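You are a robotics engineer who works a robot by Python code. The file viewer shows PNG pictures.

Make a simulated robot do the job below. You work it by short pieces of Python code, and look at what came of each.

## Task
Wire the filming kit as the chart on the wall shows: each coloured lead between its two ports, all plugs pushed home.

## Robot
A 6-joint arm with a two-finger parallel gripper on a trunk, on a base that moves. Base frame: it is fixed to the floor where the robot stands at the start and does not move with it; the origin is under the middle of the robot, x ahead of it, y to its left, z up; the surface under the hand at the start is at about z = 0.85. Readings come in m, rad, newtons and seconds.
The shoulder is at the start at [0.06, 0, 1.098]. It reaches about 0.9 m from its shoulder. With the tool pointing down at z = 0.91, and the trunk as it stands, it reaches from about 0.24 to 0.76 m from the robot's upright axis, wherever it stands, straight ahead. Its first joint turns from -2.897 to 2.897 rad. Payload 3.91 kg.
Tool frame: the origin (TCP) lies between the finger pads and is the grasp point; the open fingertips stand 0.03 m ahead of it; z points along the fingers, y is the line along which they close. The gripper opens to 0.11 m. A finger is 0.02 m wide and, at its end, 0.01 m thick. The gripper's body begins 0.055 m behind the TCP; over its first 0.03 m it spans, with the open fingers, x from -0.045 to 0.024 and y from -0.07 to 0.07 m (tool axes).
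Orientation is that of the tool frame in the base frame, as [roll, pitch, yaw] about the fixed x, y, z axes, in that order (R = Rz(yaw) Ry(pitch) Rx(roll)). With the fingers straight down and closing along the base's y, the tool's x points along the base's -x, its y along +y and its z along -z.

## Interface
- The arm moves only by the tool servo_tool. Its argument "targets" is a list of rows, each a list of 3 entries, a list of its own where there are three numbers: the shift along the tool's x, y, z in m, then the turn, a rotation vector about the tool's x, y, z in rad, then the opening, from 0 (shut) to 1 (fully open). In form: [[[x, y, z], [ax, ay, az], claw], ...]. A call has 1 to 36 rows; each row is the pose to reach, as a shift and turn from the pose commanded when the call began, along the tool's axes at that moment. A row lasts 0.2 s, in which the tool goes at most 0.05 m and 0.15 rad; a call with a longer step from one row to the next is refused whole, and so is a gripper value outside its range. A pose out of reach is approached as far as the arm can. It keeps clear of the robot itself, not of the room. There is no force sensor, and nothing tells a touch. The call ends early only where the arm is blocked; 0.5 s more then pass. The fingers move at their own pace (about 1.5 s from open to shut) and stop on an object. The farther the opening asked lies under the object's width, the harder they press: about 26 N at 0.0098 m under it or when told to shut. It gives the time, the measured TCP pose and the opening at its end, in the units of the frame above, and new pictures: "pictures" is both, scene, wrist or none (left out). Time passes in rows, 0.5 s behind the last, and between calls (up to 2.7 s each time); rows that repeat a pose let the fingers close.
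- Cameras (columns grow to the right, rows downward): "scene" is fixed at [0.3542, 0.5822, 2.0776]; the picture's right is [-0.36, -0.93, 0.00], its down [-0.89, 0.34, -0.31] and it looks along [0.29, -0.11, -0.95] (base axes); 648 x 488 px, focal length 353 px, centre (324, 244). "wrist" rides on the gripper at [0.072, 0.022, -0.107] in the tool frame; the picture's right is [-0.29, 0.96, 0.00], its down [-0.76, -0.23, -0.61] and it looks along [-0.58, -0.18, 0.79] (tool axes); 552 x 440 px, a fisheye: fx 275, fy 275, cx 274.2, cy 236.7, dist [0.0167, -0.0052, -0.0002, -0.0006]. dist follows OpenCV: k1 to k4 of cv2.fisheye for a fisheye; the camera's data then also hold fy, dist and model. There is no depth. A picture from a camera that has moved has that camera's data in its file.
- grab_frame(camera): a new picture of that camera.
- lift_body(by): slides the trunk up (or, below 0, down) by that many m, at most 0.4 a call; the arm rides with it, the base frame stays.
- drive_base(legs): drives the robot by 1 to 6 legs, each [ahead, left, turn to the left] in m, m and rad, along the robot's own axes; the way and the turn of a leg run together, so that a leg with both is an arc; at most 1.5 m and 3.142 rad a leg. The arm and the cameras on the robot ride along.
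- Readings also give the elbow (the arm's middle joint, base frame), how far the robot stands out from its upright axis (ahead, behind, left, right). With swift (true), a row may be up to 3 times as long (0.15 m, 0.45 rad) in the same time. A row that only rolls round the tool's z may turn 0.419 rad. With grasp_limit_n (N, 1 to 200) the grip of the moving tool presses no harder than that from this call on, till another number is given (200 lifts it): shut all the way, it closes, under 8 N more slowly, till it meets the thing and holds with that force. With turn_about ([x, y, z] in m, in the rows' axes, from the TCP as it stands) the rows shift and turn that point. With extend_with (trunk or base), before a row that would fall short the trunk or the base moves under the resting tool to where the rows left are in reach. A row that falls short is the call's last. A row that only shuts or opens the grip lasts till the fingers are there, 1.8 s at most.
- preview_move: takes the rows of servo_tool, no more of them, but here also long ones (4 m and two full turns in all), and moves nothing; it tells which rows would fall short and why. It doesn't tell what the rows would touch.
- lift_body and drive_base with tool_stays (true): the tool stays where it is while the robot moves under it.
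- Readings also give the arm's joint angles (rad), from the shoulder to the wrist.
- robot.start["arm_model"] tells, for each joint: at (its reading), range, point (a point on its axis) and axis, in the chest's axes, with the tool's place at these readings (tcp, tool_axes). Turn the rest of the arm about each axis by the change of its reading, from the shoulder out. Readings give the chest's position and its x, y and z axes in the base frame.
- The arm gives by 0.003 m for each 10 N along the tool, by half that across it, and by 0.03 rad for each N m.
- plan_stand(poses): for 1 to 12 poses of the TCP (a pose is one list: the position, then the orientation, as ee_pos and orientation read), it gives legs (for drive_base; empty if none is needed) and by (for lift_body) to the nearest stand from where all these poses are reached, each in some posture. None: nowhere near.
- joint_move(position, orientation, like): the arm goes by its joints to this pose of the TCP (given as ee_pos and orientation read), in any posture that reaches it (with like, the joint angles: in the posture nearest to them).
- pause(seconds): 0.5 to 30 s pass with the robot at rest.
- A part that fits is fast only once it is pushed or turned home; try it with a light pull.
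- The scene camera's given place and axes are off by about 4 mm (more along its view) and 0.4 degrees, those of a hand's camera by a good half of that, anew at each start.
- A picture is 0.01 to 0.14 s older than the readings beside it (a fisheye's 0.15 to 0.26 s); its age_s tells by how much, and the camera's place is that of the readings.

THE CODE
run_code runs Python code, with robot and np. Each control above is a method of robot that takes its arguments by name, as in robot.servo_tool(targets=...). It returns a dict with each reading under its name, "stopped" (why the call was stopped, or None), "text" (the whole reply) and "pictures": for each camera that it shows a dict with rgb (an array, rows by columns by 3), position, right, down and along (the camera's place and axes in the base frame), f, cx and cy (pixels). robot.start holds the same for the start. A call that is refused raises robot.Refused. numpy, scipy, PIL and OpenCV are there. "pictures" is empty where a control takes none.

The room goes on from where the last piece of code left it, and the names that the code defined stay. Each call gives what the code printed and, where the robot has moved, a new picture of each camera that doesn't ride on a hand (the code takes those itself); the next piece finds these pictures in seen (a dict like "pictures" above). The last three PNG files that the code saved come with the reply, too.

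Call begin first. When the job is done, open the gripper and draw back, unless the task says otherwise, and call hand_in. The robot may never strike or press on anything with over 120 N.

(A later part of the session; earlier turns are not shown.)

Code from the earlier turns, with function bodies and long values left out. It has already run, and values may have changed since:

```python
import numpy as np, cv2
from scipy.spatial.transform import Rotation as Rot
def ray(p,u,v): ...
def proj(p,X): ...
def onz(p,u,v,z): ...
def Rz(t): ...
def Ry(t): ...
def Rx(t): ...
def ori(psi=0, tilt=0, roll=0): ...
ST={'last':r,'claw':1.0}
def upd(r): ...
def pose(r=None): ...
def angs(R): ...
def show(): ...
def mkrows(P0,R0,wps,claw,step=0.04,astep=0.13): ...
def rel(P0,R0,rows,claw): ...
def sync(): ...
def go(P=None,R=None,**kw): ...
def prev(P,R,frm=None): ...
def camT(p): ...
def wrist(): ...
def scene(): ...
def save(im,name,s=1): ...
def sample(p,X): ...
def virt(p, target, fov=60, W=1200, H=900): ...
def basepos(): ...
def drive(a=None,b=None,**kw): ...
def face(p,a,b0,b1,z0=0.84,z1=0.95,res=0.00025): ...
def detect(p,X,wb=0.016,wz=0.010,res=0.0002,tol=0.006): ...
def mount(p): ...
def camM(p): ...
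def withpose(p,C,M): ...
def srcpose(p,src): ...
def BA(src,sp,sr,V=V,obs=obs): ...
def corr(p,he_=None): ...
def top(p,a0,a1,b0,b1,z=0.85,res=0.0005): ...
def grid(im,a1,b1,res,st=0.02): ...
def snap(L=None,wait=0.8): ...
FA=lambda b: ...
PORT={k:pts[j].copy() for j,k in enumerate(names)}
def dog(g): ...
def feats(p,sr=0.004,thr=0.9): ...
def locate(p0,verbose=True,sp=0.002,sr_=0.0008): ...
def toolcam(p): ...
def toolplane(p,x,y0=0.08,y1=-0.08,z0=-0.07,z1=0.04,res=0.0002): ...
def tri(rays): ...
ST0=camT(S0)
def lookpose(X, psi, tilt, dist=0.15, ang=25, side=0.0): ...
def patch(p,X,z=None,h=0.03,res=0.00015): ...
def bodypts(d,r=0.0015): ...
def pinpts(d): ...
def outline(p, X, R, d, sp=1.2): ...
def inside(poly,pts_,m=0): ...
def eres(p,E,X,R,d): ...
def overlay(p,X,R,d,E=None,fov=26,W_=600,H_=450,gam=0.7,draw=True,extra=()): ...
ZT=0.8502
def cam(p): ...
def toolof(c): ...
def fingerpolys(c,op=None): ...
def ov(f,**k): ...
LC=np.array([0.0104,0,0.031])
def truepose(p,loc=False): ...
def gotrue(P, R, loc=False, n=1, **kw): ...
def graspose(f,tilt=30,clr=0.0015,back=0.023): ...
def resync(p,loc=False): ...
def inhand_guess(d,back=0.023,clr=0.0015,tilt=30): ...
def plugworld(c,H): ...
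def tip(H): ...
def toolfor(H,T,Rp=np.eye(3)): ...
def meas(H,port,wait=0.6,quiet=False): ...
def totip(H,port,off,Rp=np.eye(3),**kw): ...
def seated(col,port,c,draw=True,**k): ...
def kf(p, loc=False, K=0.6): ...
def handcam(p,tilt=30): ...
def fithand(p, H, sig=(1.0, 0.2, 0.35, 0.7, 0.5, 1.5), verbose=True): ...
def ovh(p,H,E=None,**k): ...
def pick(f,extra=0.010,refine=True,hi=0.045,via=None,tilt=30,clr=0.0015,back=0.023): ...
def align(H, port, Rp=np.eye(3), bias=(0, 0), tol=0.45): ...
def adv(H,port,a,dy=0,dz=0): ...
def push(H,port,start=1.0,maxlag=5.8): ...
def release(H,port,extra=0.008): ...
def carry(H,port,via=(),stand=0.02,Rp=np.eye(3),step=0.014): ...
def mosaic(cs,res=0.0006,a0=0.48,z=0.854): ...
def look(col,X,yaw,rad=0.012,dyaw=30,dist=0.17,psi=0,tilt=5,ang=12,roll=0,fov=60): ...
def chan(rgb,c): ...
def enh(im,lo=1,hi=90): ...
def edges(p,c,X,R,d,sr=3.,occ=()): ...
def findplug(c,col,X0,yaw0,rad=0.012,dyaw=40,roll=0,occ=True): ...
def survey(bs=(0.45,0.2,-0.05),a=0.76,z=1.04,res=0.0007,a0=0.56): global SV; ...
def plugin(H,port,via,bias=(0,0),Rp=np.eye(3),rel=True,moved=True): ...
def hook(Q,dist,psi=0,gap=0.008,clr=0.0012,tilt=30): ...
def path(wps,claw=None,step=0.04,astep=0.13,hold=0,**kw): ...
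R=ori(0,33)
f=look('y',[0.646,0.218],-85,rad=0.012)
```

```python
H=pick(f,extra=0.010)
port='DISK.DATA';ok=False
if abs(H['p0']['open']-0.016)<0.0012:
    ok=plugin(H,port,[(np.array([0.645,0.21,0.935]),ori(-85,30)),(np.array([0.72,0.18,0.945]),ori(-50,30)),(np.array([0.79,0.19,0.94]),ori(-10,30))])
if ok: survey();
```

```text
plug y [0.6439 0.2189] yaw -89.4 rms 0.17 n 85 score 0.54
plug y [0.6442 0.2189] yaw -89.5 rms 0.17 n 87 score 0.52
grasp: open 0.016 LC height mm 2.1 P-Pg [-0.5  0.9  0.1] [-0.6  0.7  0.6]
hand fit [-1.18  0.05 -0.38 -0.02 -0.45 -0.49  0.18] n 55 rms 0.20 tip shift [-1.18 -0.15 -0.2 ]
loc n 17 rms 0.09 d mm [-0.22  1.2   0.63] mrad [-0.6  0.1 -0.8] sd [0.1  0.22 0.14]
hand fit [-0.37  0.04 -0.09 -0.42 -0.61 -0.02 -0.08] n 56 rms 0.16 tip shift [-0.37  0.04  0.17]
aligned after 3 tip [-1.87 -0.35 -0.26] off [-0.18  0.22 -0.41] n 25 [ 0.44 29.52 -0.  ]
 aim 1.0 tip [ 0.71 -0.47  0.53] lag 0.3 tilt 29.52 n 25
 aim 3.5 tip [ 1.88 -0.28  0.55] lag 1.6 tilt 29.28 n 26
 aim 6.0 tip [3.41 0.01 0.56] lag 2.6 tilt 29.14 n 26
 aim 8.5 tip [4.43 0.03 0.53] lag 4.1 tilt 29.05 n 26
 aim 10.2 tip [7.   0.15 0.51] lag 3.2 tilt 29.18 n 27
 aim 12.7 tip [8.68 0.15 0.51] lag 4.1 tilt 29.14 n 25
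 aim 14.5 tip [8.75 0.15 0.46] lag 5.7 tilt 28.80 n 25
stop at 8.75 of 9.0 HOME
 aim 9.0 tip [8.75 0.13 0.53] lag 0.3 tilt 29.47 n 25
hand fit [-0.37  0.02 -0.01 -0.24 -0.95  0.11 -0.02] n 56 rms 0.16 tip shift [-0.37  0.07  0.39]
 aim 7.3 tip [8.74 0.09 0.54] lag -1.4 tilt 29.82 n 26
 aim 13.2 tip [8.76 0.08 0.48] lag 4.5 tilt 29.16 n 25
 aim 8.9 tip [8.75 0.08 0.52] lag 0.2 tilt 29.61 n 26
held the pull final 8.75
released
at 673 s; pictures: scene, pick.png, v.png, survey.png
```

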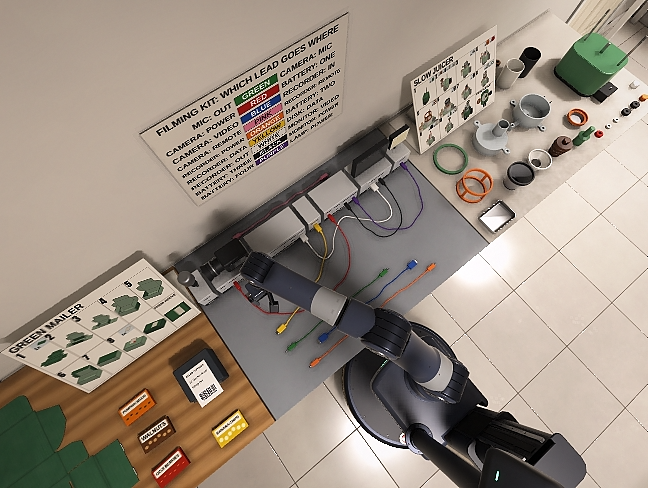

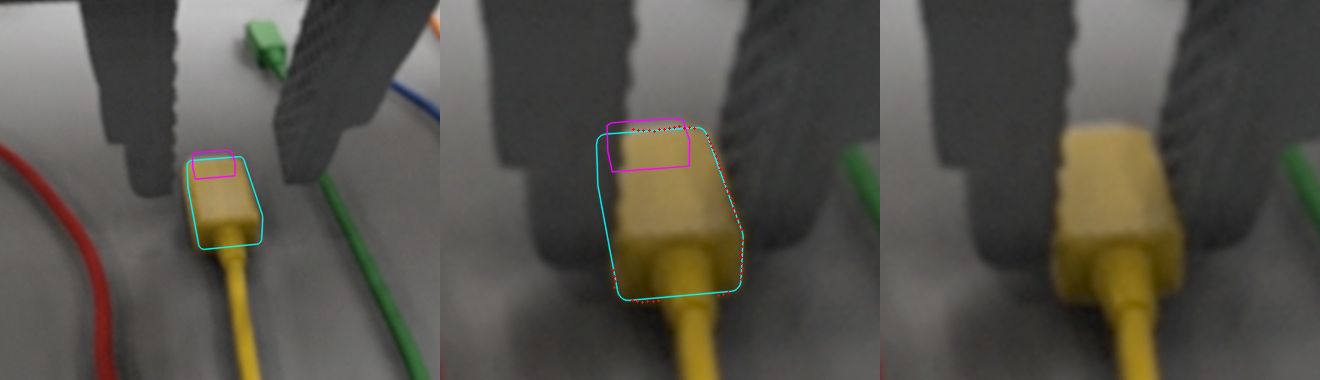

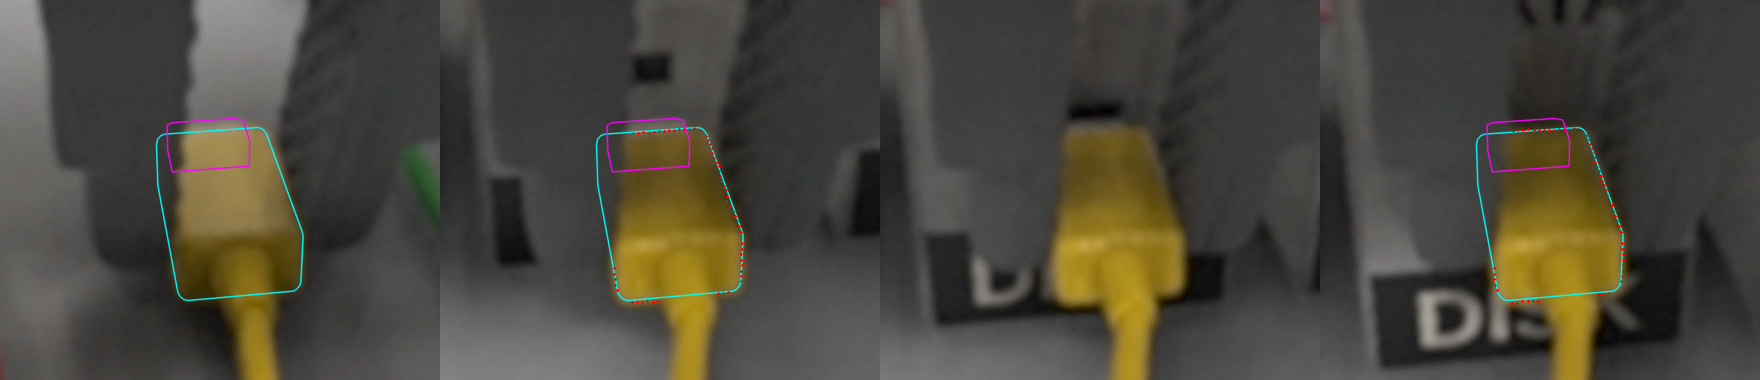

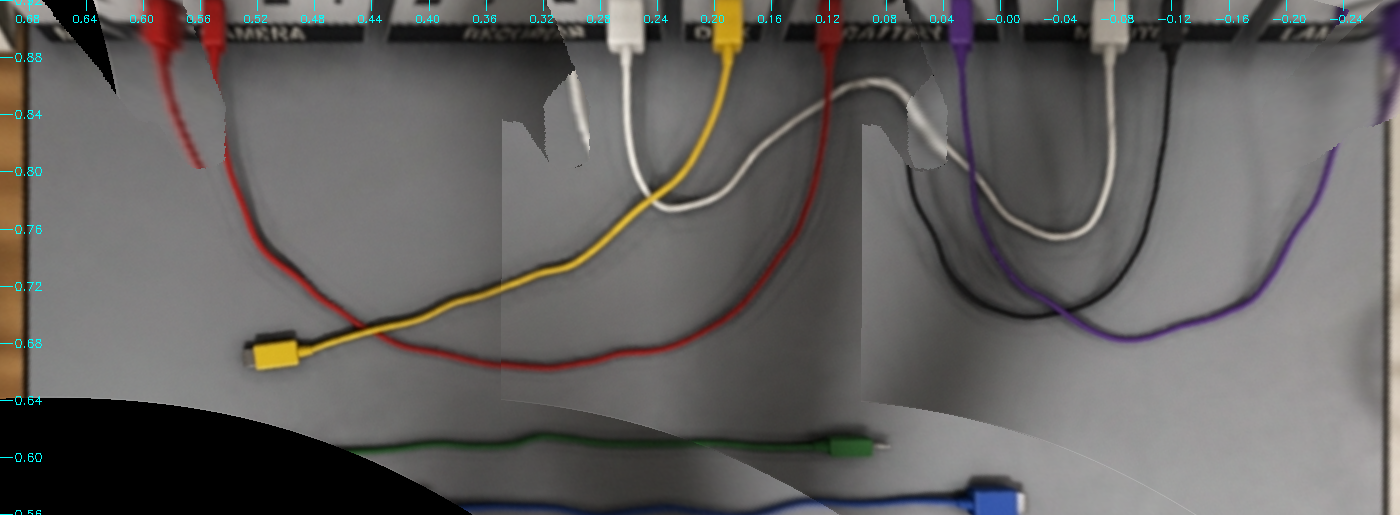

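```python
f=look('y',[0.672,0.506],98)
port='REC.DATA';ok=False
if f['rms']<0.28:
    H=pick(f,extra=0.012)
    if abs(H['p0']['open']-0.016)<0.0006:
        ok=plugin(H,port,[(np.array([0.70,0.46,0.935]),ori(85,30)),(np.array([0.765,0.38,0.935]),ori(45,30)),(np.array([0.80,0.31,0.93]),ori(10,30))])
if ok: survey(a=0.72,a0=0.5);
```

```text
plug y [0.6726 0.5065] yaw 97.6 rms 0.15 n 84 score 0.71
plug y [0.6729 0.5037] yaw 97.1 rms 0.24 n 85 score 0.61
plug y [0.6734 0.506 ] yaw 97.8 rms 0.28 n 84 score 0.57
grasp: open 0.016 LC height mm 2.1 P-Pg [0.4 0.6 0.3] [0.6 0.6 0.6]
hand fit [-0.58  0.31 -0.31 -0.05 -0.31  0.88  0.12] n 53 rms 0.25 tip shift [-0.58  0.67 -0.19]
loc n 16 rms 0.09 d mm [-0.35 -0.05  0.6 ] mrad [-0.5 -0.1  0.8] sd [0.12 0.16 0.15]
hand fit [-0.55 -0.13  0.09 -0.07 -0.41 -0.13 -0.03] n 55 rms 0.12 tip shift [-0.55 -0.19  0.25]
aligned after 3 tip [-1.82 -0.43  0.08] off [-0.04 -0.65  0.75] n 21 [-1.01 29.72  0.07]
 aim 1.0 tip [ 0.92 -0.23  0.31] lag 0.1 tilt 29.67 n 21
 aim 3.5 tip [ 2.38 -0.09  0.32] lag 1.1 tilt 29.42 n 20
 aim 6.0 tip [3.53 0.08 0.31] lag 2.5 tilt 29.19 n 20
 aim 8.5 tip [4.89 0.1  0.27] lag 3.6 tilt 29.13 n 20
 aim 10.7 tip [7.54 0.07 0.24] lag 3.2 tilt 29.28 n 20
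 aim 13.2 tip [9.19 0.11 0.19] lag 4.0 tilt 28.99 n 18
 aim 15.0 tip [9.23 0.13 0.15] lag 5.8 tilt 28.71 n 18
stop at 9.23 of 9.0 HOME
 aim 9.5 tip [9.21 0.11 0.26] lag 0.3 tilt 29.58 n 19
hand fit [-0.51 -0.09  0.04  0.04 -0.76 -0.14  0.03] n 54 rms 0.18 tip shift [-0.51 -0.15  0.35]
 aim 7.8 tip [9.17 0.11 0.3 ] lag -1.3 tilt 29.97 n 19
 aim 13.7 tip [9.21 0.11 0.17] lag 4.5 tilt 28.97 n 18
 aim 9.4 tip [9.18 0.12 0.26] lag 0.2 tilt 29.59 n 19
held the pull final 9.18
released
at 717 s; pictures: scene, pick.png, v.png, survey.png
```

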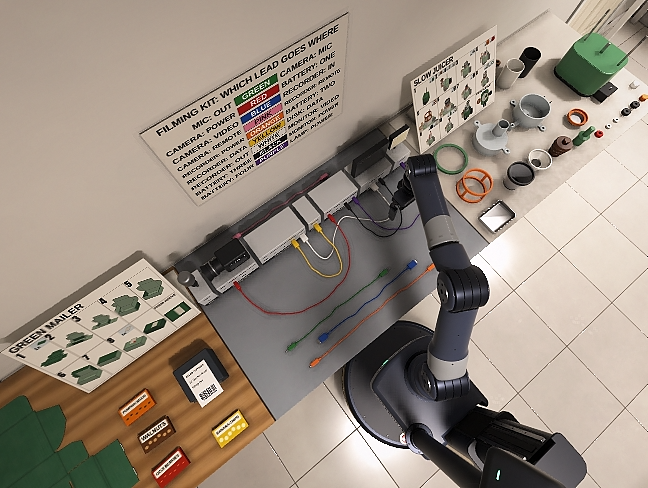

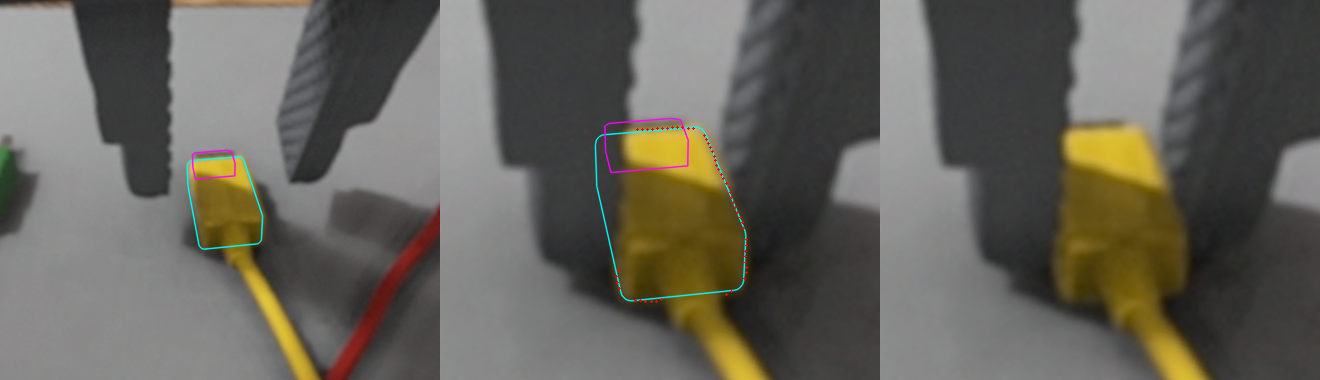

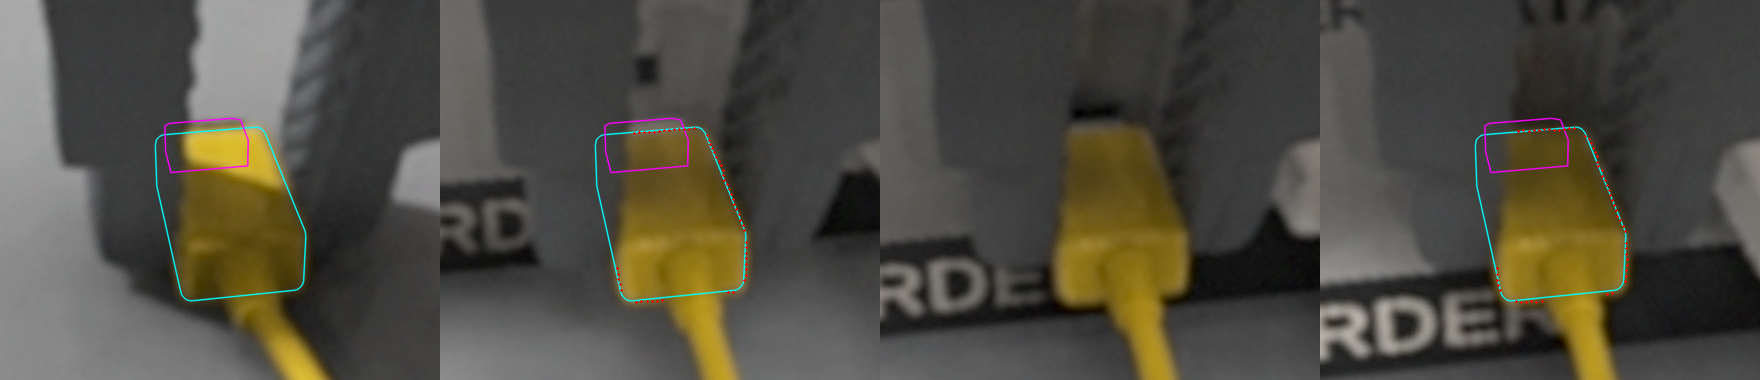

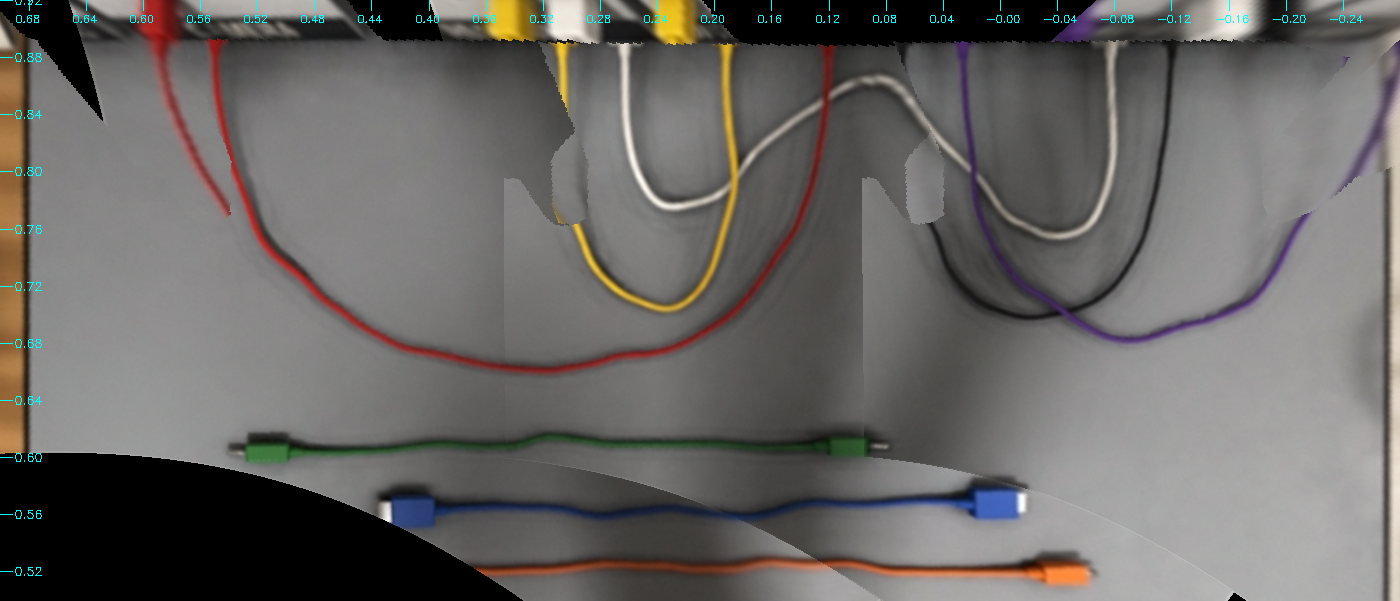

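```python
print('card BR',onz(ST0,602/3-.33,940/3-.33,0.85),'card BL',onz(ST0,270/3-.33,1178/3-.33,0.85),[onz(ST0,432/3-.33,775/3-.33,z) for z in(1.05,1.1)])
f=look('g',[0.604,0.512],90)
if f['rms']<0.28:
    H=pick(f,extra=0.012)
    print(prev(*toolfor(H,PORT['MIC.OUT']+[0.02,0,0])))
```

```text
card BR [0.8873 0.6998 0.85  ] card BL [0.8877 1.1142 0.85  ] [array([1.0712, 0.7097, 1.05  ]), array([1.0438, 0.6973, 1.1   ])]
plug g [0.6026 0.5134] yaw 90.8 rms 0.22 n 76 score 0.47
plug g [0.6038 0.5143] yaw 91.0 rms 0.18 n 72 score 0.33
plug g [0.6043 0.5113] yaw 90.9 rms 0.22 n 74 score 0.32
grasp: open 0.0117 LC height mm 3.1 P-Pg [-0.4 -0.1  0.1] [-0.1 -0.   1.6]
hand fit [-0.18  0.11 -0.44 -0.03  0.03  0.27 -0.39] n 28 rms 0.18 tip shift [-0.18  0.24 -0.46]
every row is in reach
at 733 s; pictures: scene, look.png, pick.png
```

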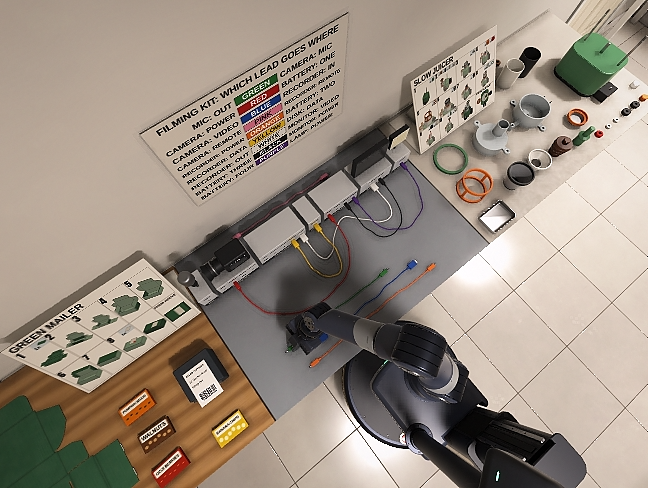

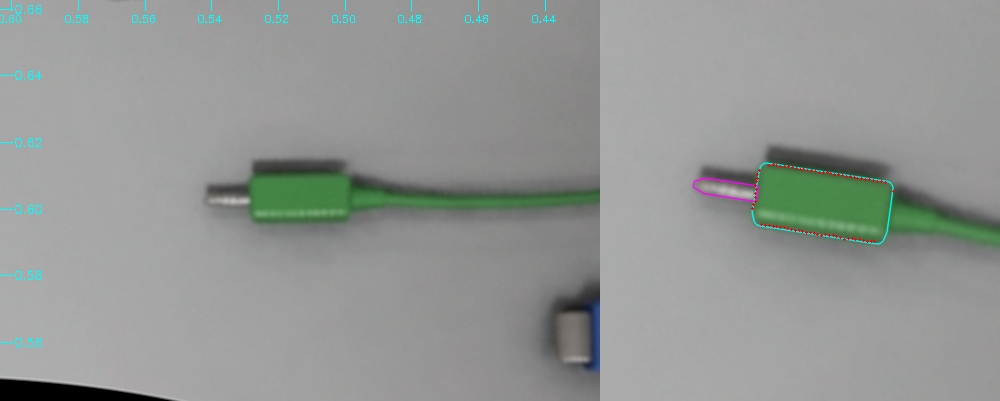

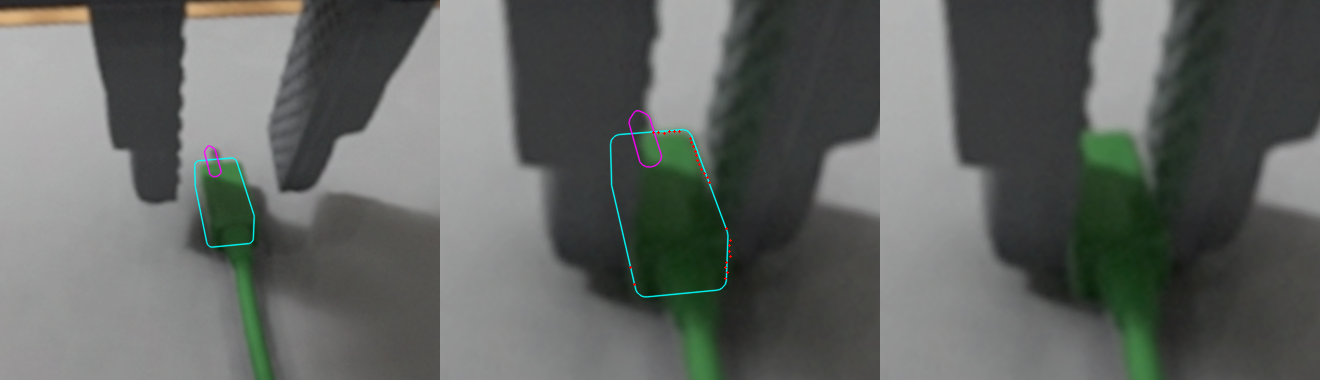

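```python
port='MIC.OUT'
ok=plugin(H,port,[(np.array([0.60,0.62,0.915]),ori(90,30)),(np.array([0.66,0.645,0.925]),ori(70,30)),(np.array([0.74,0.645,0.925]),ori(35,30)),(np.array([0.79,0.642,0.925]),ori(5,30))])
if ok: survey(bs=(0.5,0.25),a=0.72,a0=0.5);
```

```text
loc n 5 rms 0.12 d mm [ 0.28 -0.83 -0.28] mrad [-0.   0.1 -0.1] sd [0.41 0.32 0.29]
hand fit [-0.99 -0.03  0.02  0.01 -0.38  0.12  0.05] n 39 rms 0.13 tip shift [-0.99  0.03  0.21]
aligned after 3 tip [-1.79  0.4   0.38] off [-1.38 -0.28  0.32] n 10 [-0.3  29.82  0.07]
 aim 1.0 tip [0.78 0.04 0.22] lag 0.2 tilt 29.62 n 10
 aim 3.5 tip [ 3.7  -0.04 -0.2 ] lag -0.2 tilt 29.51 n 9
 aim 6.0 tip [5.37 0.03 0.01] lag 0.6 tilt 29.51 n 9
 aim 8.5 tip [ 8.12 -0.03 -0.02] lag 0.4 tilt 29.52 n 9
 aim 11.0 tip [ 9.52 -0.02  0.03] lag 1.5 tilt 29.43 n 9
 aim 13.5 tip [10.39 -0.02 -0.16] lag 3.1 tilt 29.19 n 9
 aim 16.0 tip [13.61  0.1  -0.02] lag 2.4 tilt 29.18 n 10
 aim 18.5 tip [14.66  0.14  0.03] lag 3.8 tilt 29.14 n 10
 aim 20.5 tip [15.04  0.   -0.13] lag 5.4 tilt 28.92 n 10
 aim 21.8 tip [14.85  0.11 -0.1 ] lag 7.0 tilt 28.79 n 10
stop at 14.85 of 14.0 HOME
 aim 15.2 tip [14.94  0.07 -0.  ] lag 0.2 tilt 29.41 n 10
hand fit [-0.85 -0.12  0.03 -0.09 -0.46  0.06  0.02] n 42 rms 0.11 tip shift [-0.85 -0.09  0.26]
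 aim 13.5 tip [14.9   0.08  0.01] lag -1.4 tilt 29.84 n 10
 aim 19.4 tip [15.01  0.04 -0.03] lag 4.3 tilt 29.07 n 10
 aim 15.1 tip [14.77  0.13  0.1 ] lag 0.3 tilt 29.53 n 10
held the pull final 14.77
released
at 769 s; pictures: scene, v.png, survey.png
```

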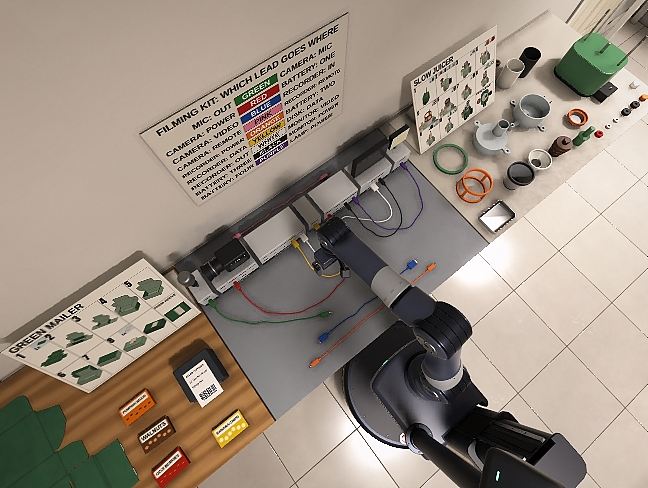

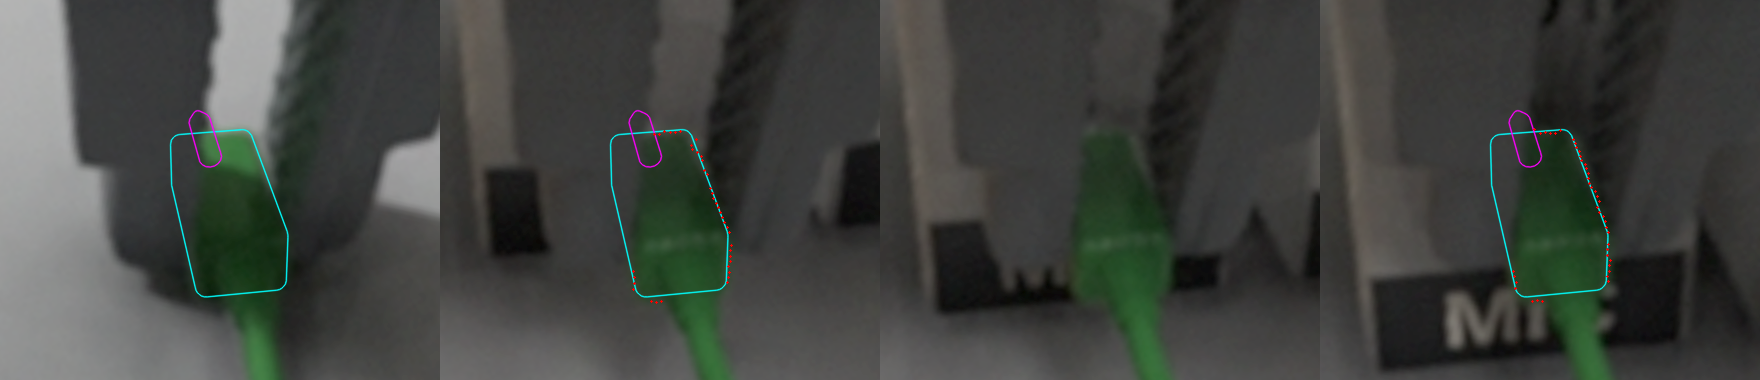

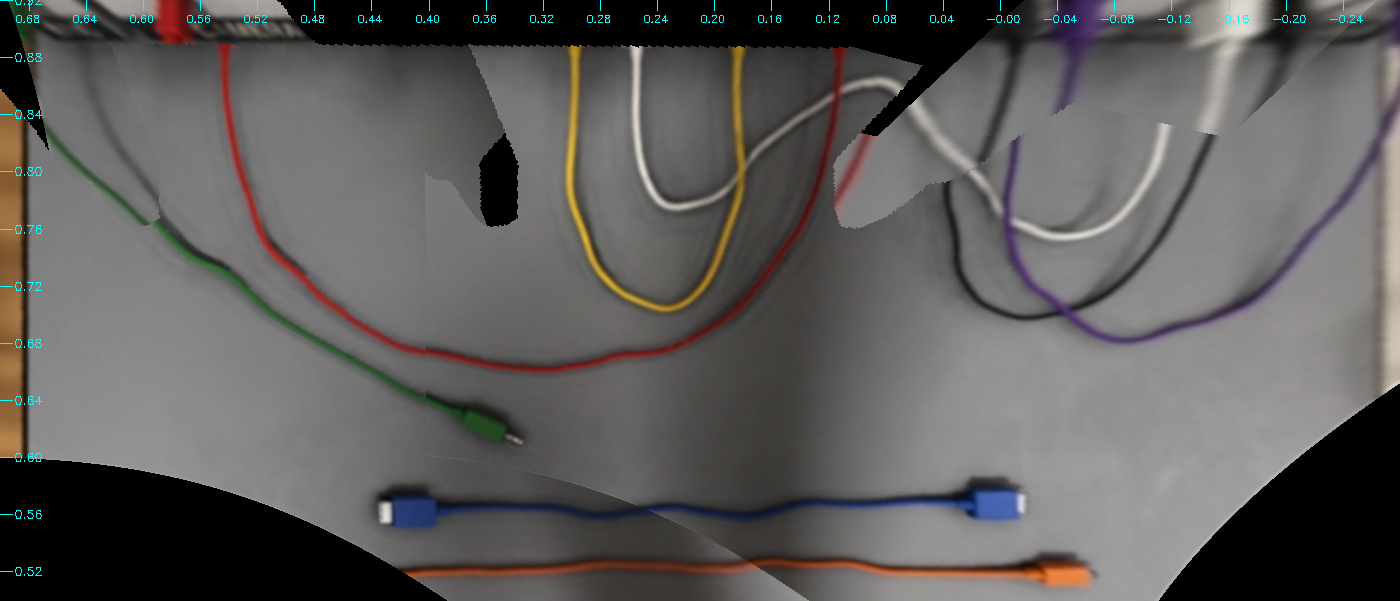

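```python
f=look('g',[0.623,0.361],-114)
port='CAM.MIC';ok=False
if f['rms']<0.28:
    H=pick(f,extra=0.012)
    if abs(H['p0']['open']-0.0118)<0.0006:
        ok=plugin(H,port,[(np.array([0.655,0.40,0.935]),ori(-95,30)),(np.array([0.74,0.49,0.945]),ori(-50,30)),(np.array([0.795,0.565,0.945]),ori(-10,30))])
if ok: survey(bs=(0.52,0.25),a=0.72,a0=0.5);
```

```text
plug g [0.6221 0.3612] yaw -113.8 rms 0.21 n 74 score 0.37
plug g [0.6233 0.3615] yaw -115.3 rms 0.18 n 72 score 0.30
plug g [0.6232 0.3618] yaw -115.9 rms 0.19 n 72 score 0.29
grasp: open 0.0117 LC height mm 3.2 P-Pg [-0.8 -0.4  0.4] [-0.   1.1  1.7]
hand fit [-0.78  0.03 -0.26 -0.03 -0.07 -0.01 -0.06] n 41 rms 0.17 tip shift [-0.78  0.03 -0.22]
loc n 6 rms 0.08 d mm [ 0.15 -1.03 -0.54] mrad [ 0.5  0.1 -0.1] sd [0.2  0.2  0.19]
hand fit [-0.49  0.04 -0.09 -0.03 -0.48 -0.06 -0.11] n 40 rms 0.13 tip shift [-0.49  0.01  0.15]
aligned after 3 tip [-2.59 -0.03  0.11] off [-0.93 -0.05  0.81] n 12 [-0.18 30.22 -0.06]
 aim 1.0 tip [-0.24  0.05  0.79] lag 1.2 tilt 30.07 n 11
 aim 3.5 tip [2.07 0.06 0.68] lag 1.4 tilt 30.11 n 12
 aim 6.0 tip [4.37 0.07 0.64] lag 1.6 tilt 29.99 n 11
 aim 8.5 tip [6.98 0.04 0.69] lag 1.5 tilt 29.79 n 11
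 aim 11.0 tip [8.01 0.05 0.65] lag 3.0 tilt 29.80 n 11
 aim 13.5 tip [8.99 0.02 0.71] lag 4.5 tilt 29.63 n 11
 aim 14.8 tip [9.44 0.01 0.66] lag 5.4 tilt 29.48 n 11
 aim 16.2 tip [12.3  -0.03  0.64] lag 3.9 tilt 29.67 n 11
 aim 18.1 tip [13.6  -0.03  0.61] lag 4.5 tilt 29.54 n 11
 aim 19.4 tip [13.63 -0.03  0.61] lag 5.8 tilt 29.51 n 11
stop at 13.63 of 14.0 HOME
 aim 13.9 tip [13.61 -0.04  0.67] lag 0.3 tilt 30.04 n 11
hand fit [-0.91  0.05 -0.03 -0.16 -1.13 -0.01 -0.02] n 41 rms 0.15 tip shift [-0.91  0.04  0.54]
 aim 12.2 tip [13.64 -0.04  0.67] lag -1.4 tilt 30.41 n 11
 aim 18.1 tip [13.64 -0.06  0.64] lag 4.5 tilt 29.68 n 11
 aim 13.8 tip [13.65 -0.07  0.66] lag 0.2 tilt 30.23 n 11
held the pull final 13.65
released
at 816 s; pictures: scene, pick.png, v.png, survey.png
```

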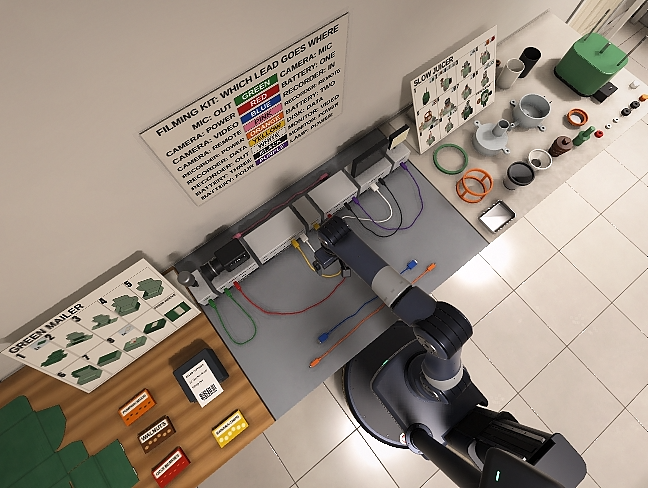

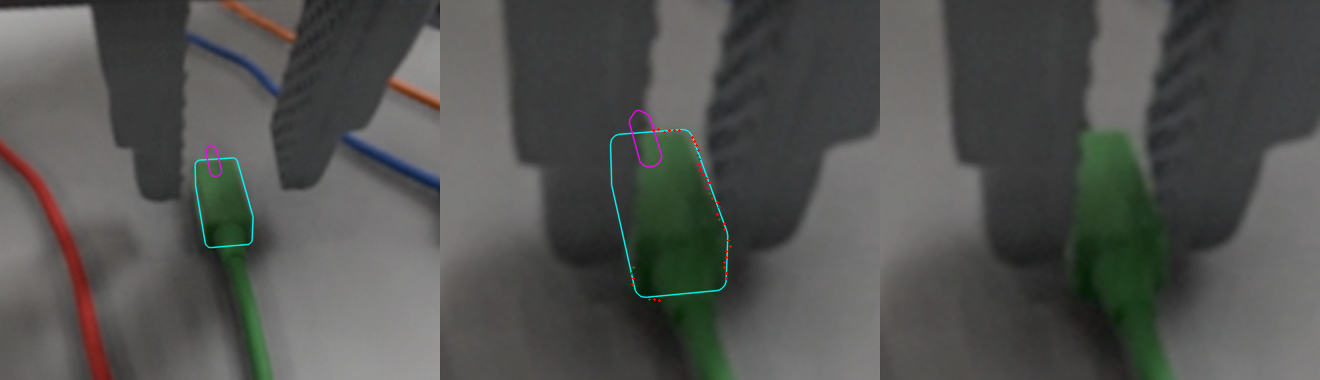

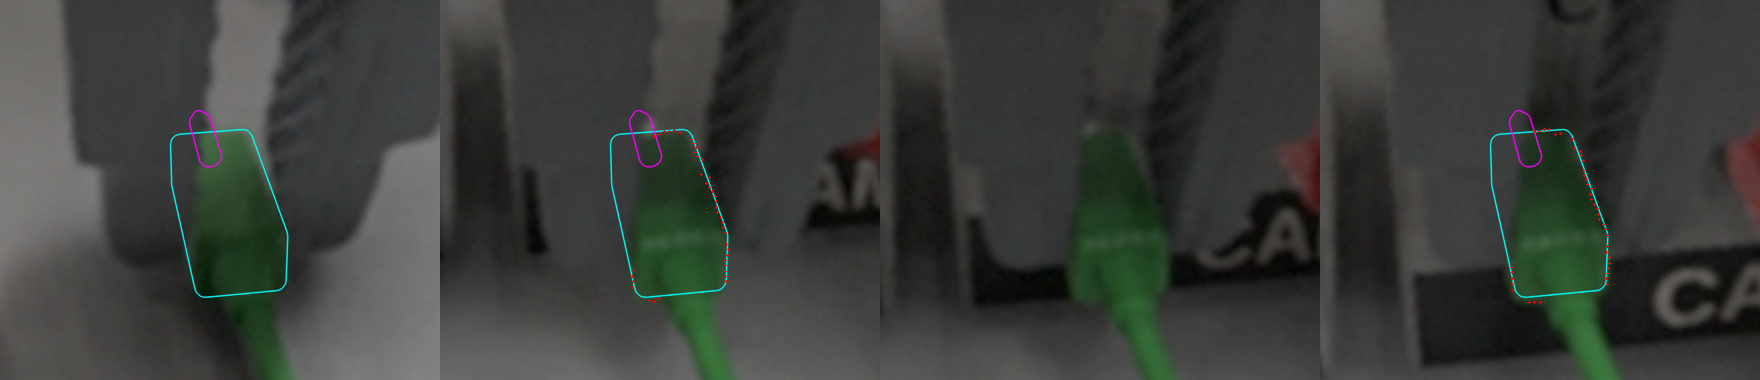

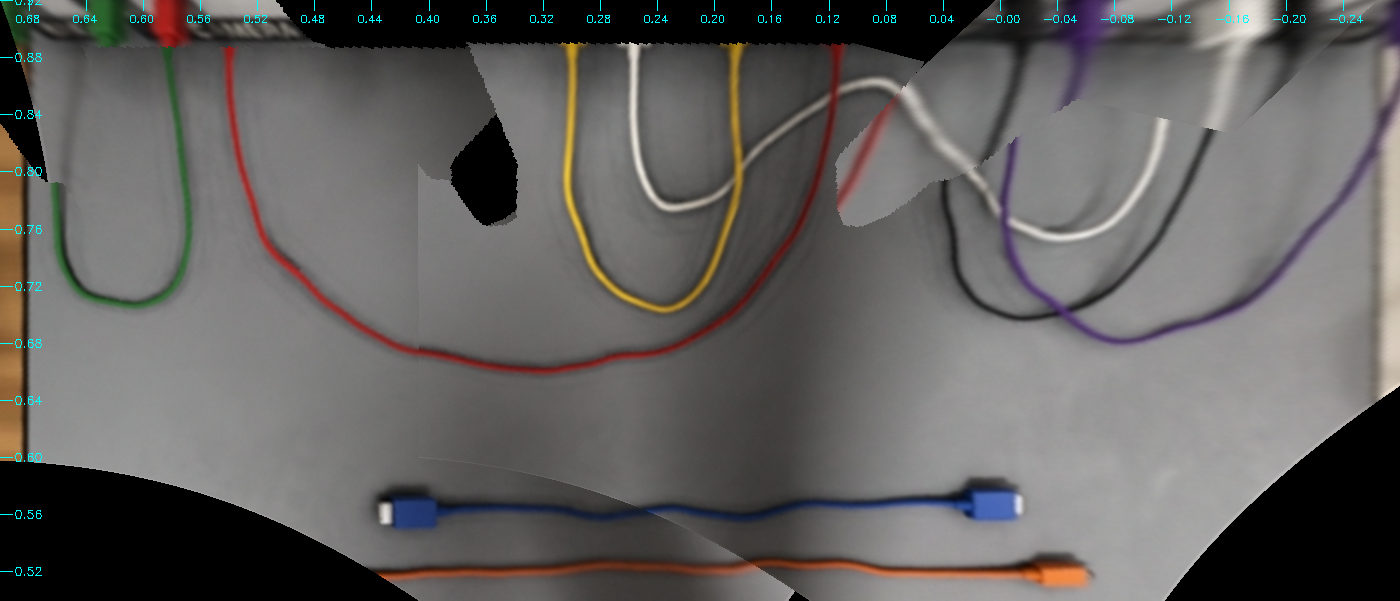

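```python
f=look('b',[0.562,0.413],90)
port='CAM.VIDEO';ok=False
if f['rms']<0.28:
    H=pick(f,extra=0.012)
    if abs(H['p0']['open']-0.0199)<0.0006:
        ok=plugin(H,port,[(np.array([0.565,0.56,0.915]),ori(90,30)),(np.array([0.66,0.56,0.935]),ori(65,30)),(np.array([0.74,0.53,0.945]),ori(35,30)),(np.array([0.795,0.503,0.94]),ori(5,30))])
if ok: survey(bs=(0.48,0.2),a=0.72,a0=0.5);
```

```text
plug b [0.5625 0.4127] yaw 91.2 rms 0.21 n 92 score 0.54
plug b [0.5626 0.4119] yaw 91.6 rms 0.19 n 93 score 0.42
plug b [0.5627 0.4106] yaw 91.3 rms 0.19 n 95 score 0.43
grasp: open 0.0195 LC height mm 1.6 P-Pg [-0.2  0.3  0.1] [0.  0.1 0.1]
hand fit [-0.59  0.13 -0.51 -0.03 -0.04  0.15  0.11] n 60 rms 0.18 tip shift [-0.59  0.19 -0.49]
loc n 10 rms 0.11 d mm [-0.43  0.14 -0.28] mrad [ 1.2  0.1 -2. ] sd [0.12 0.37 0.15]
hand fit [-0.6  -0.02  0.05 -0.25  0.04  0.28  0.22] n 64 rms 0.13 tip shift [-0.6   0.1   0.03]
aligned after 3 tip [-1.37  0.32 -0.26] off [-0.16 -0.06  0.15] n 15 [-0.27 30.05  0.2 ]
 aim 1.0 tip [ 0.75 -0.57 -0.04] lag 0.2 tilt 30.54 n 16
 aim 3.5 tip [ 2.08 -0.14 -0.03] lag 1.4 tilt 30.37 n 16
 aim 6.0 tip [ 3.43 -0.2  -0.02] lag 2.6 tilt 30.17 n 16
 aim 8.5 tip [ 4.6  -0.22 -0.03] lag 3.9 tilt 29.90 n 16
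 aim 10.4 tip [ 5.12 -0.23 -0.01] lag 5.3 tilt 29.80 n 16
 aim 11.9 tip [ 8.02 -0.22 -0.02] lag 3.9 tilt 29.95 n 16
 aim 13.8 tip [ 9.19 -0.19 -0.05] lag 4.6 tilt 29.78 n 15
 aim 15.0 tip [ 9.24 -0.19 -0.06] lag 5.8 tilt 29.63 n 15
stop at 9.24 of 9.0 HOME
 aim 9.5 tip [ 9.24 -0.19 -0.01] lag 0.3 tilt 30.25 n 15
hand fit [-0.62 -0.04  0.06 -0.7  -0.51  0.25  0.23] n 65 rms 0.17 tip shift [-0.62  0.06  0.27]
 aim 7.8 tip [ 9.23 -0.15  0.01] lag -1.4 tilt 30.54 n 15
 aim 13.7 tip [ 9.24 -0.17 -0.05] lag 4.5 tilt 29.80 n 15
 aim 9.4 tip [ 9.24 -0.17 -0.01] lag 0.2 tilt 30.28 n 15
held the pull final 9.24
released
at 865 s; pictures: scene, pick.png, v.png, survey.png
```

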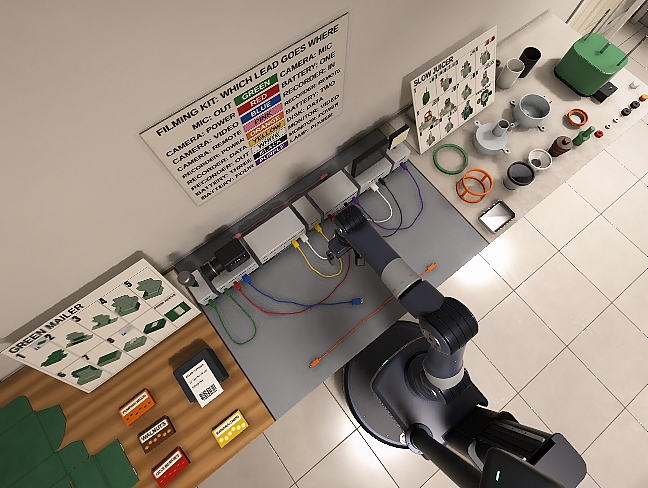

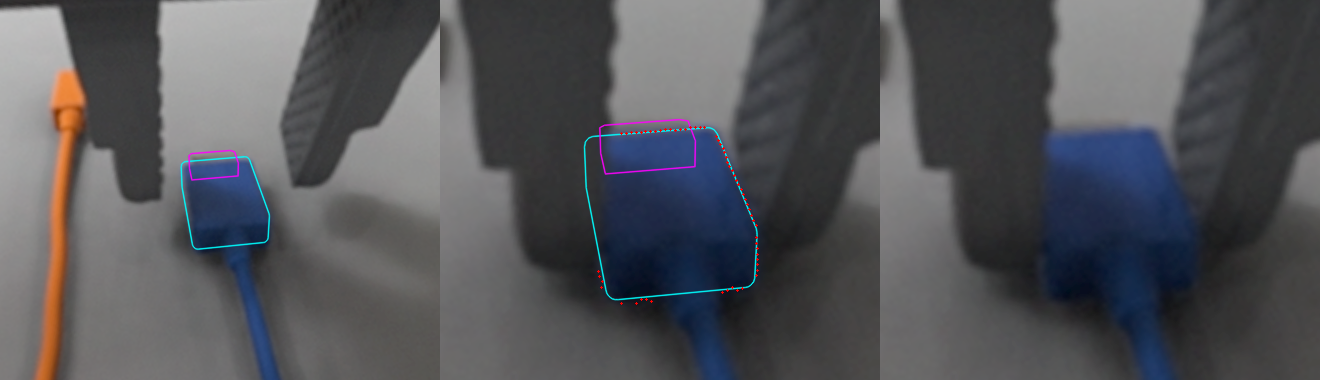

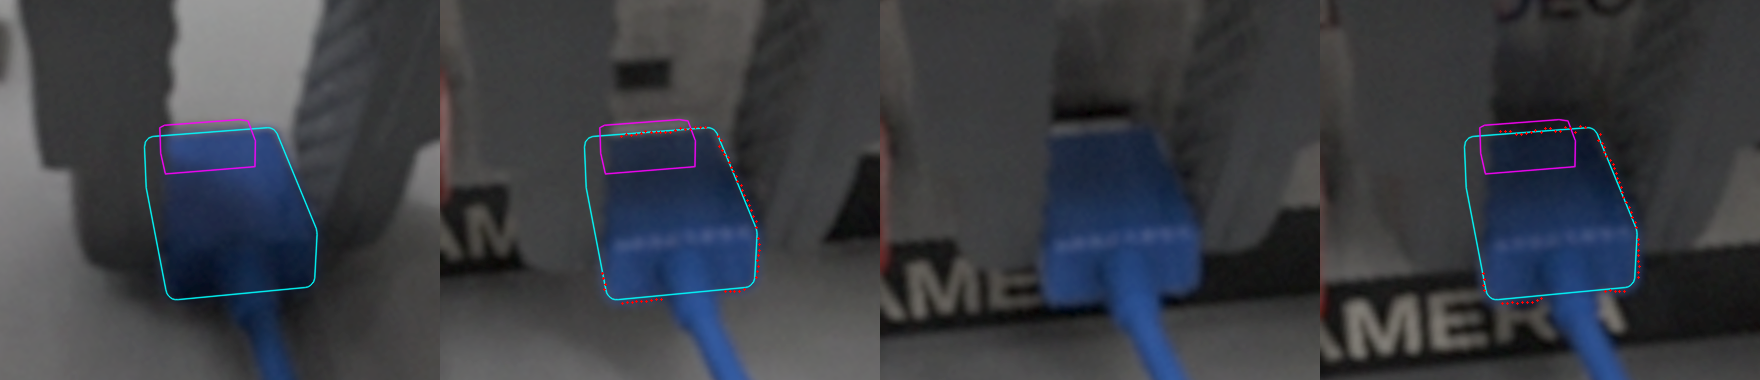

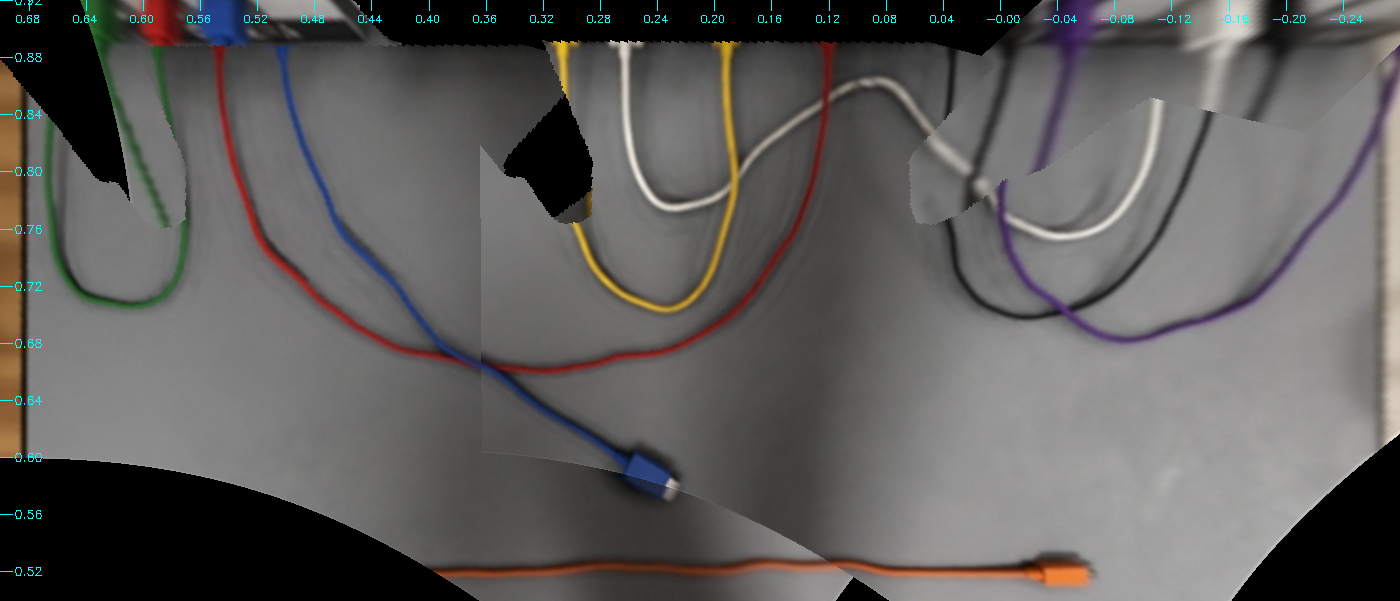

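```python
f=look('b',[0.588,0.246],-122)
port='REC.IN';ok=False
if f['rms']<0.28:
    H=pick(f,extra=0.012)
    if abs(H['p0']['open']-0.0198)<0.0006:
        ok=plugin(H,port,[(np.array([0.635,0.275,0.935]),ori(-100,30)),(np.array([0.73,0.34,0.945]),ori(-55,30)),(np.array([0.795,0.40,0.94]),ori(-10,30))])
if ok: survey(bs=(0.48,0.15),a=0.72,a0=0.5);
```

```text
plug b [0.5886 0.2485] yaw -121.4 rms 0.13 n 75 score 0.54
plug b [0.59 0.25] yaw -121.7 rms 0.17 n 93 score 0.40
plug b [0.59   0.2488] yaw -121.9 rms 0.14 n 96 score 0.38
grasp: open 0.0196 LC height mm 1.1 P-Pg [-1.1 -0.6 -0.8] [-1.3 -0.3 -0.4]
hand fit [-0.76  0.05 -0.24 -0.06 -0.06  0.03  0.16] n 65 rms 0.16 tip shift [-0.76  0.06 -0.21]
loc n 12 rms 0.10 d mm [-0.21 -0.25  0.47] mrad [ 0.5  0.2 -0.9] sd [0.11 0.21 0.15]
hand fit [-0.15  0.06 -0.04 -0.17 -0.26 -0.01  0.16] n 66 rms 0.14 tip shift [-0.15  0.06  0.07]
aligned after 7 tip [-1.88 -0.21  0.43] off [-0.15  0.59  0.16] n 23 [-0.08 29.74 -0.19]
 aim 1.0 tip [-0.33  0.11  0.28] lag 1.3 tilt 29.77 n 23
 aim 3.5 tip [1.21 0.11 0.29] lag 2.3 tilt 29.62 n 22
BLOCKED at the face
 aim -2.0 tip [-2.71 -0.28  0.52] lag 0.7 tilt 29.76 n 23
hand fit [-0.46  0.11  0.01 -0.36 -0.46  0.1   0.2 ] n 66 rms 0.13 tip shift [-0.46  0.15  0.2 ]
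still holding
at 901 s; pictures: scene, look.png, pick.png, v.png
```

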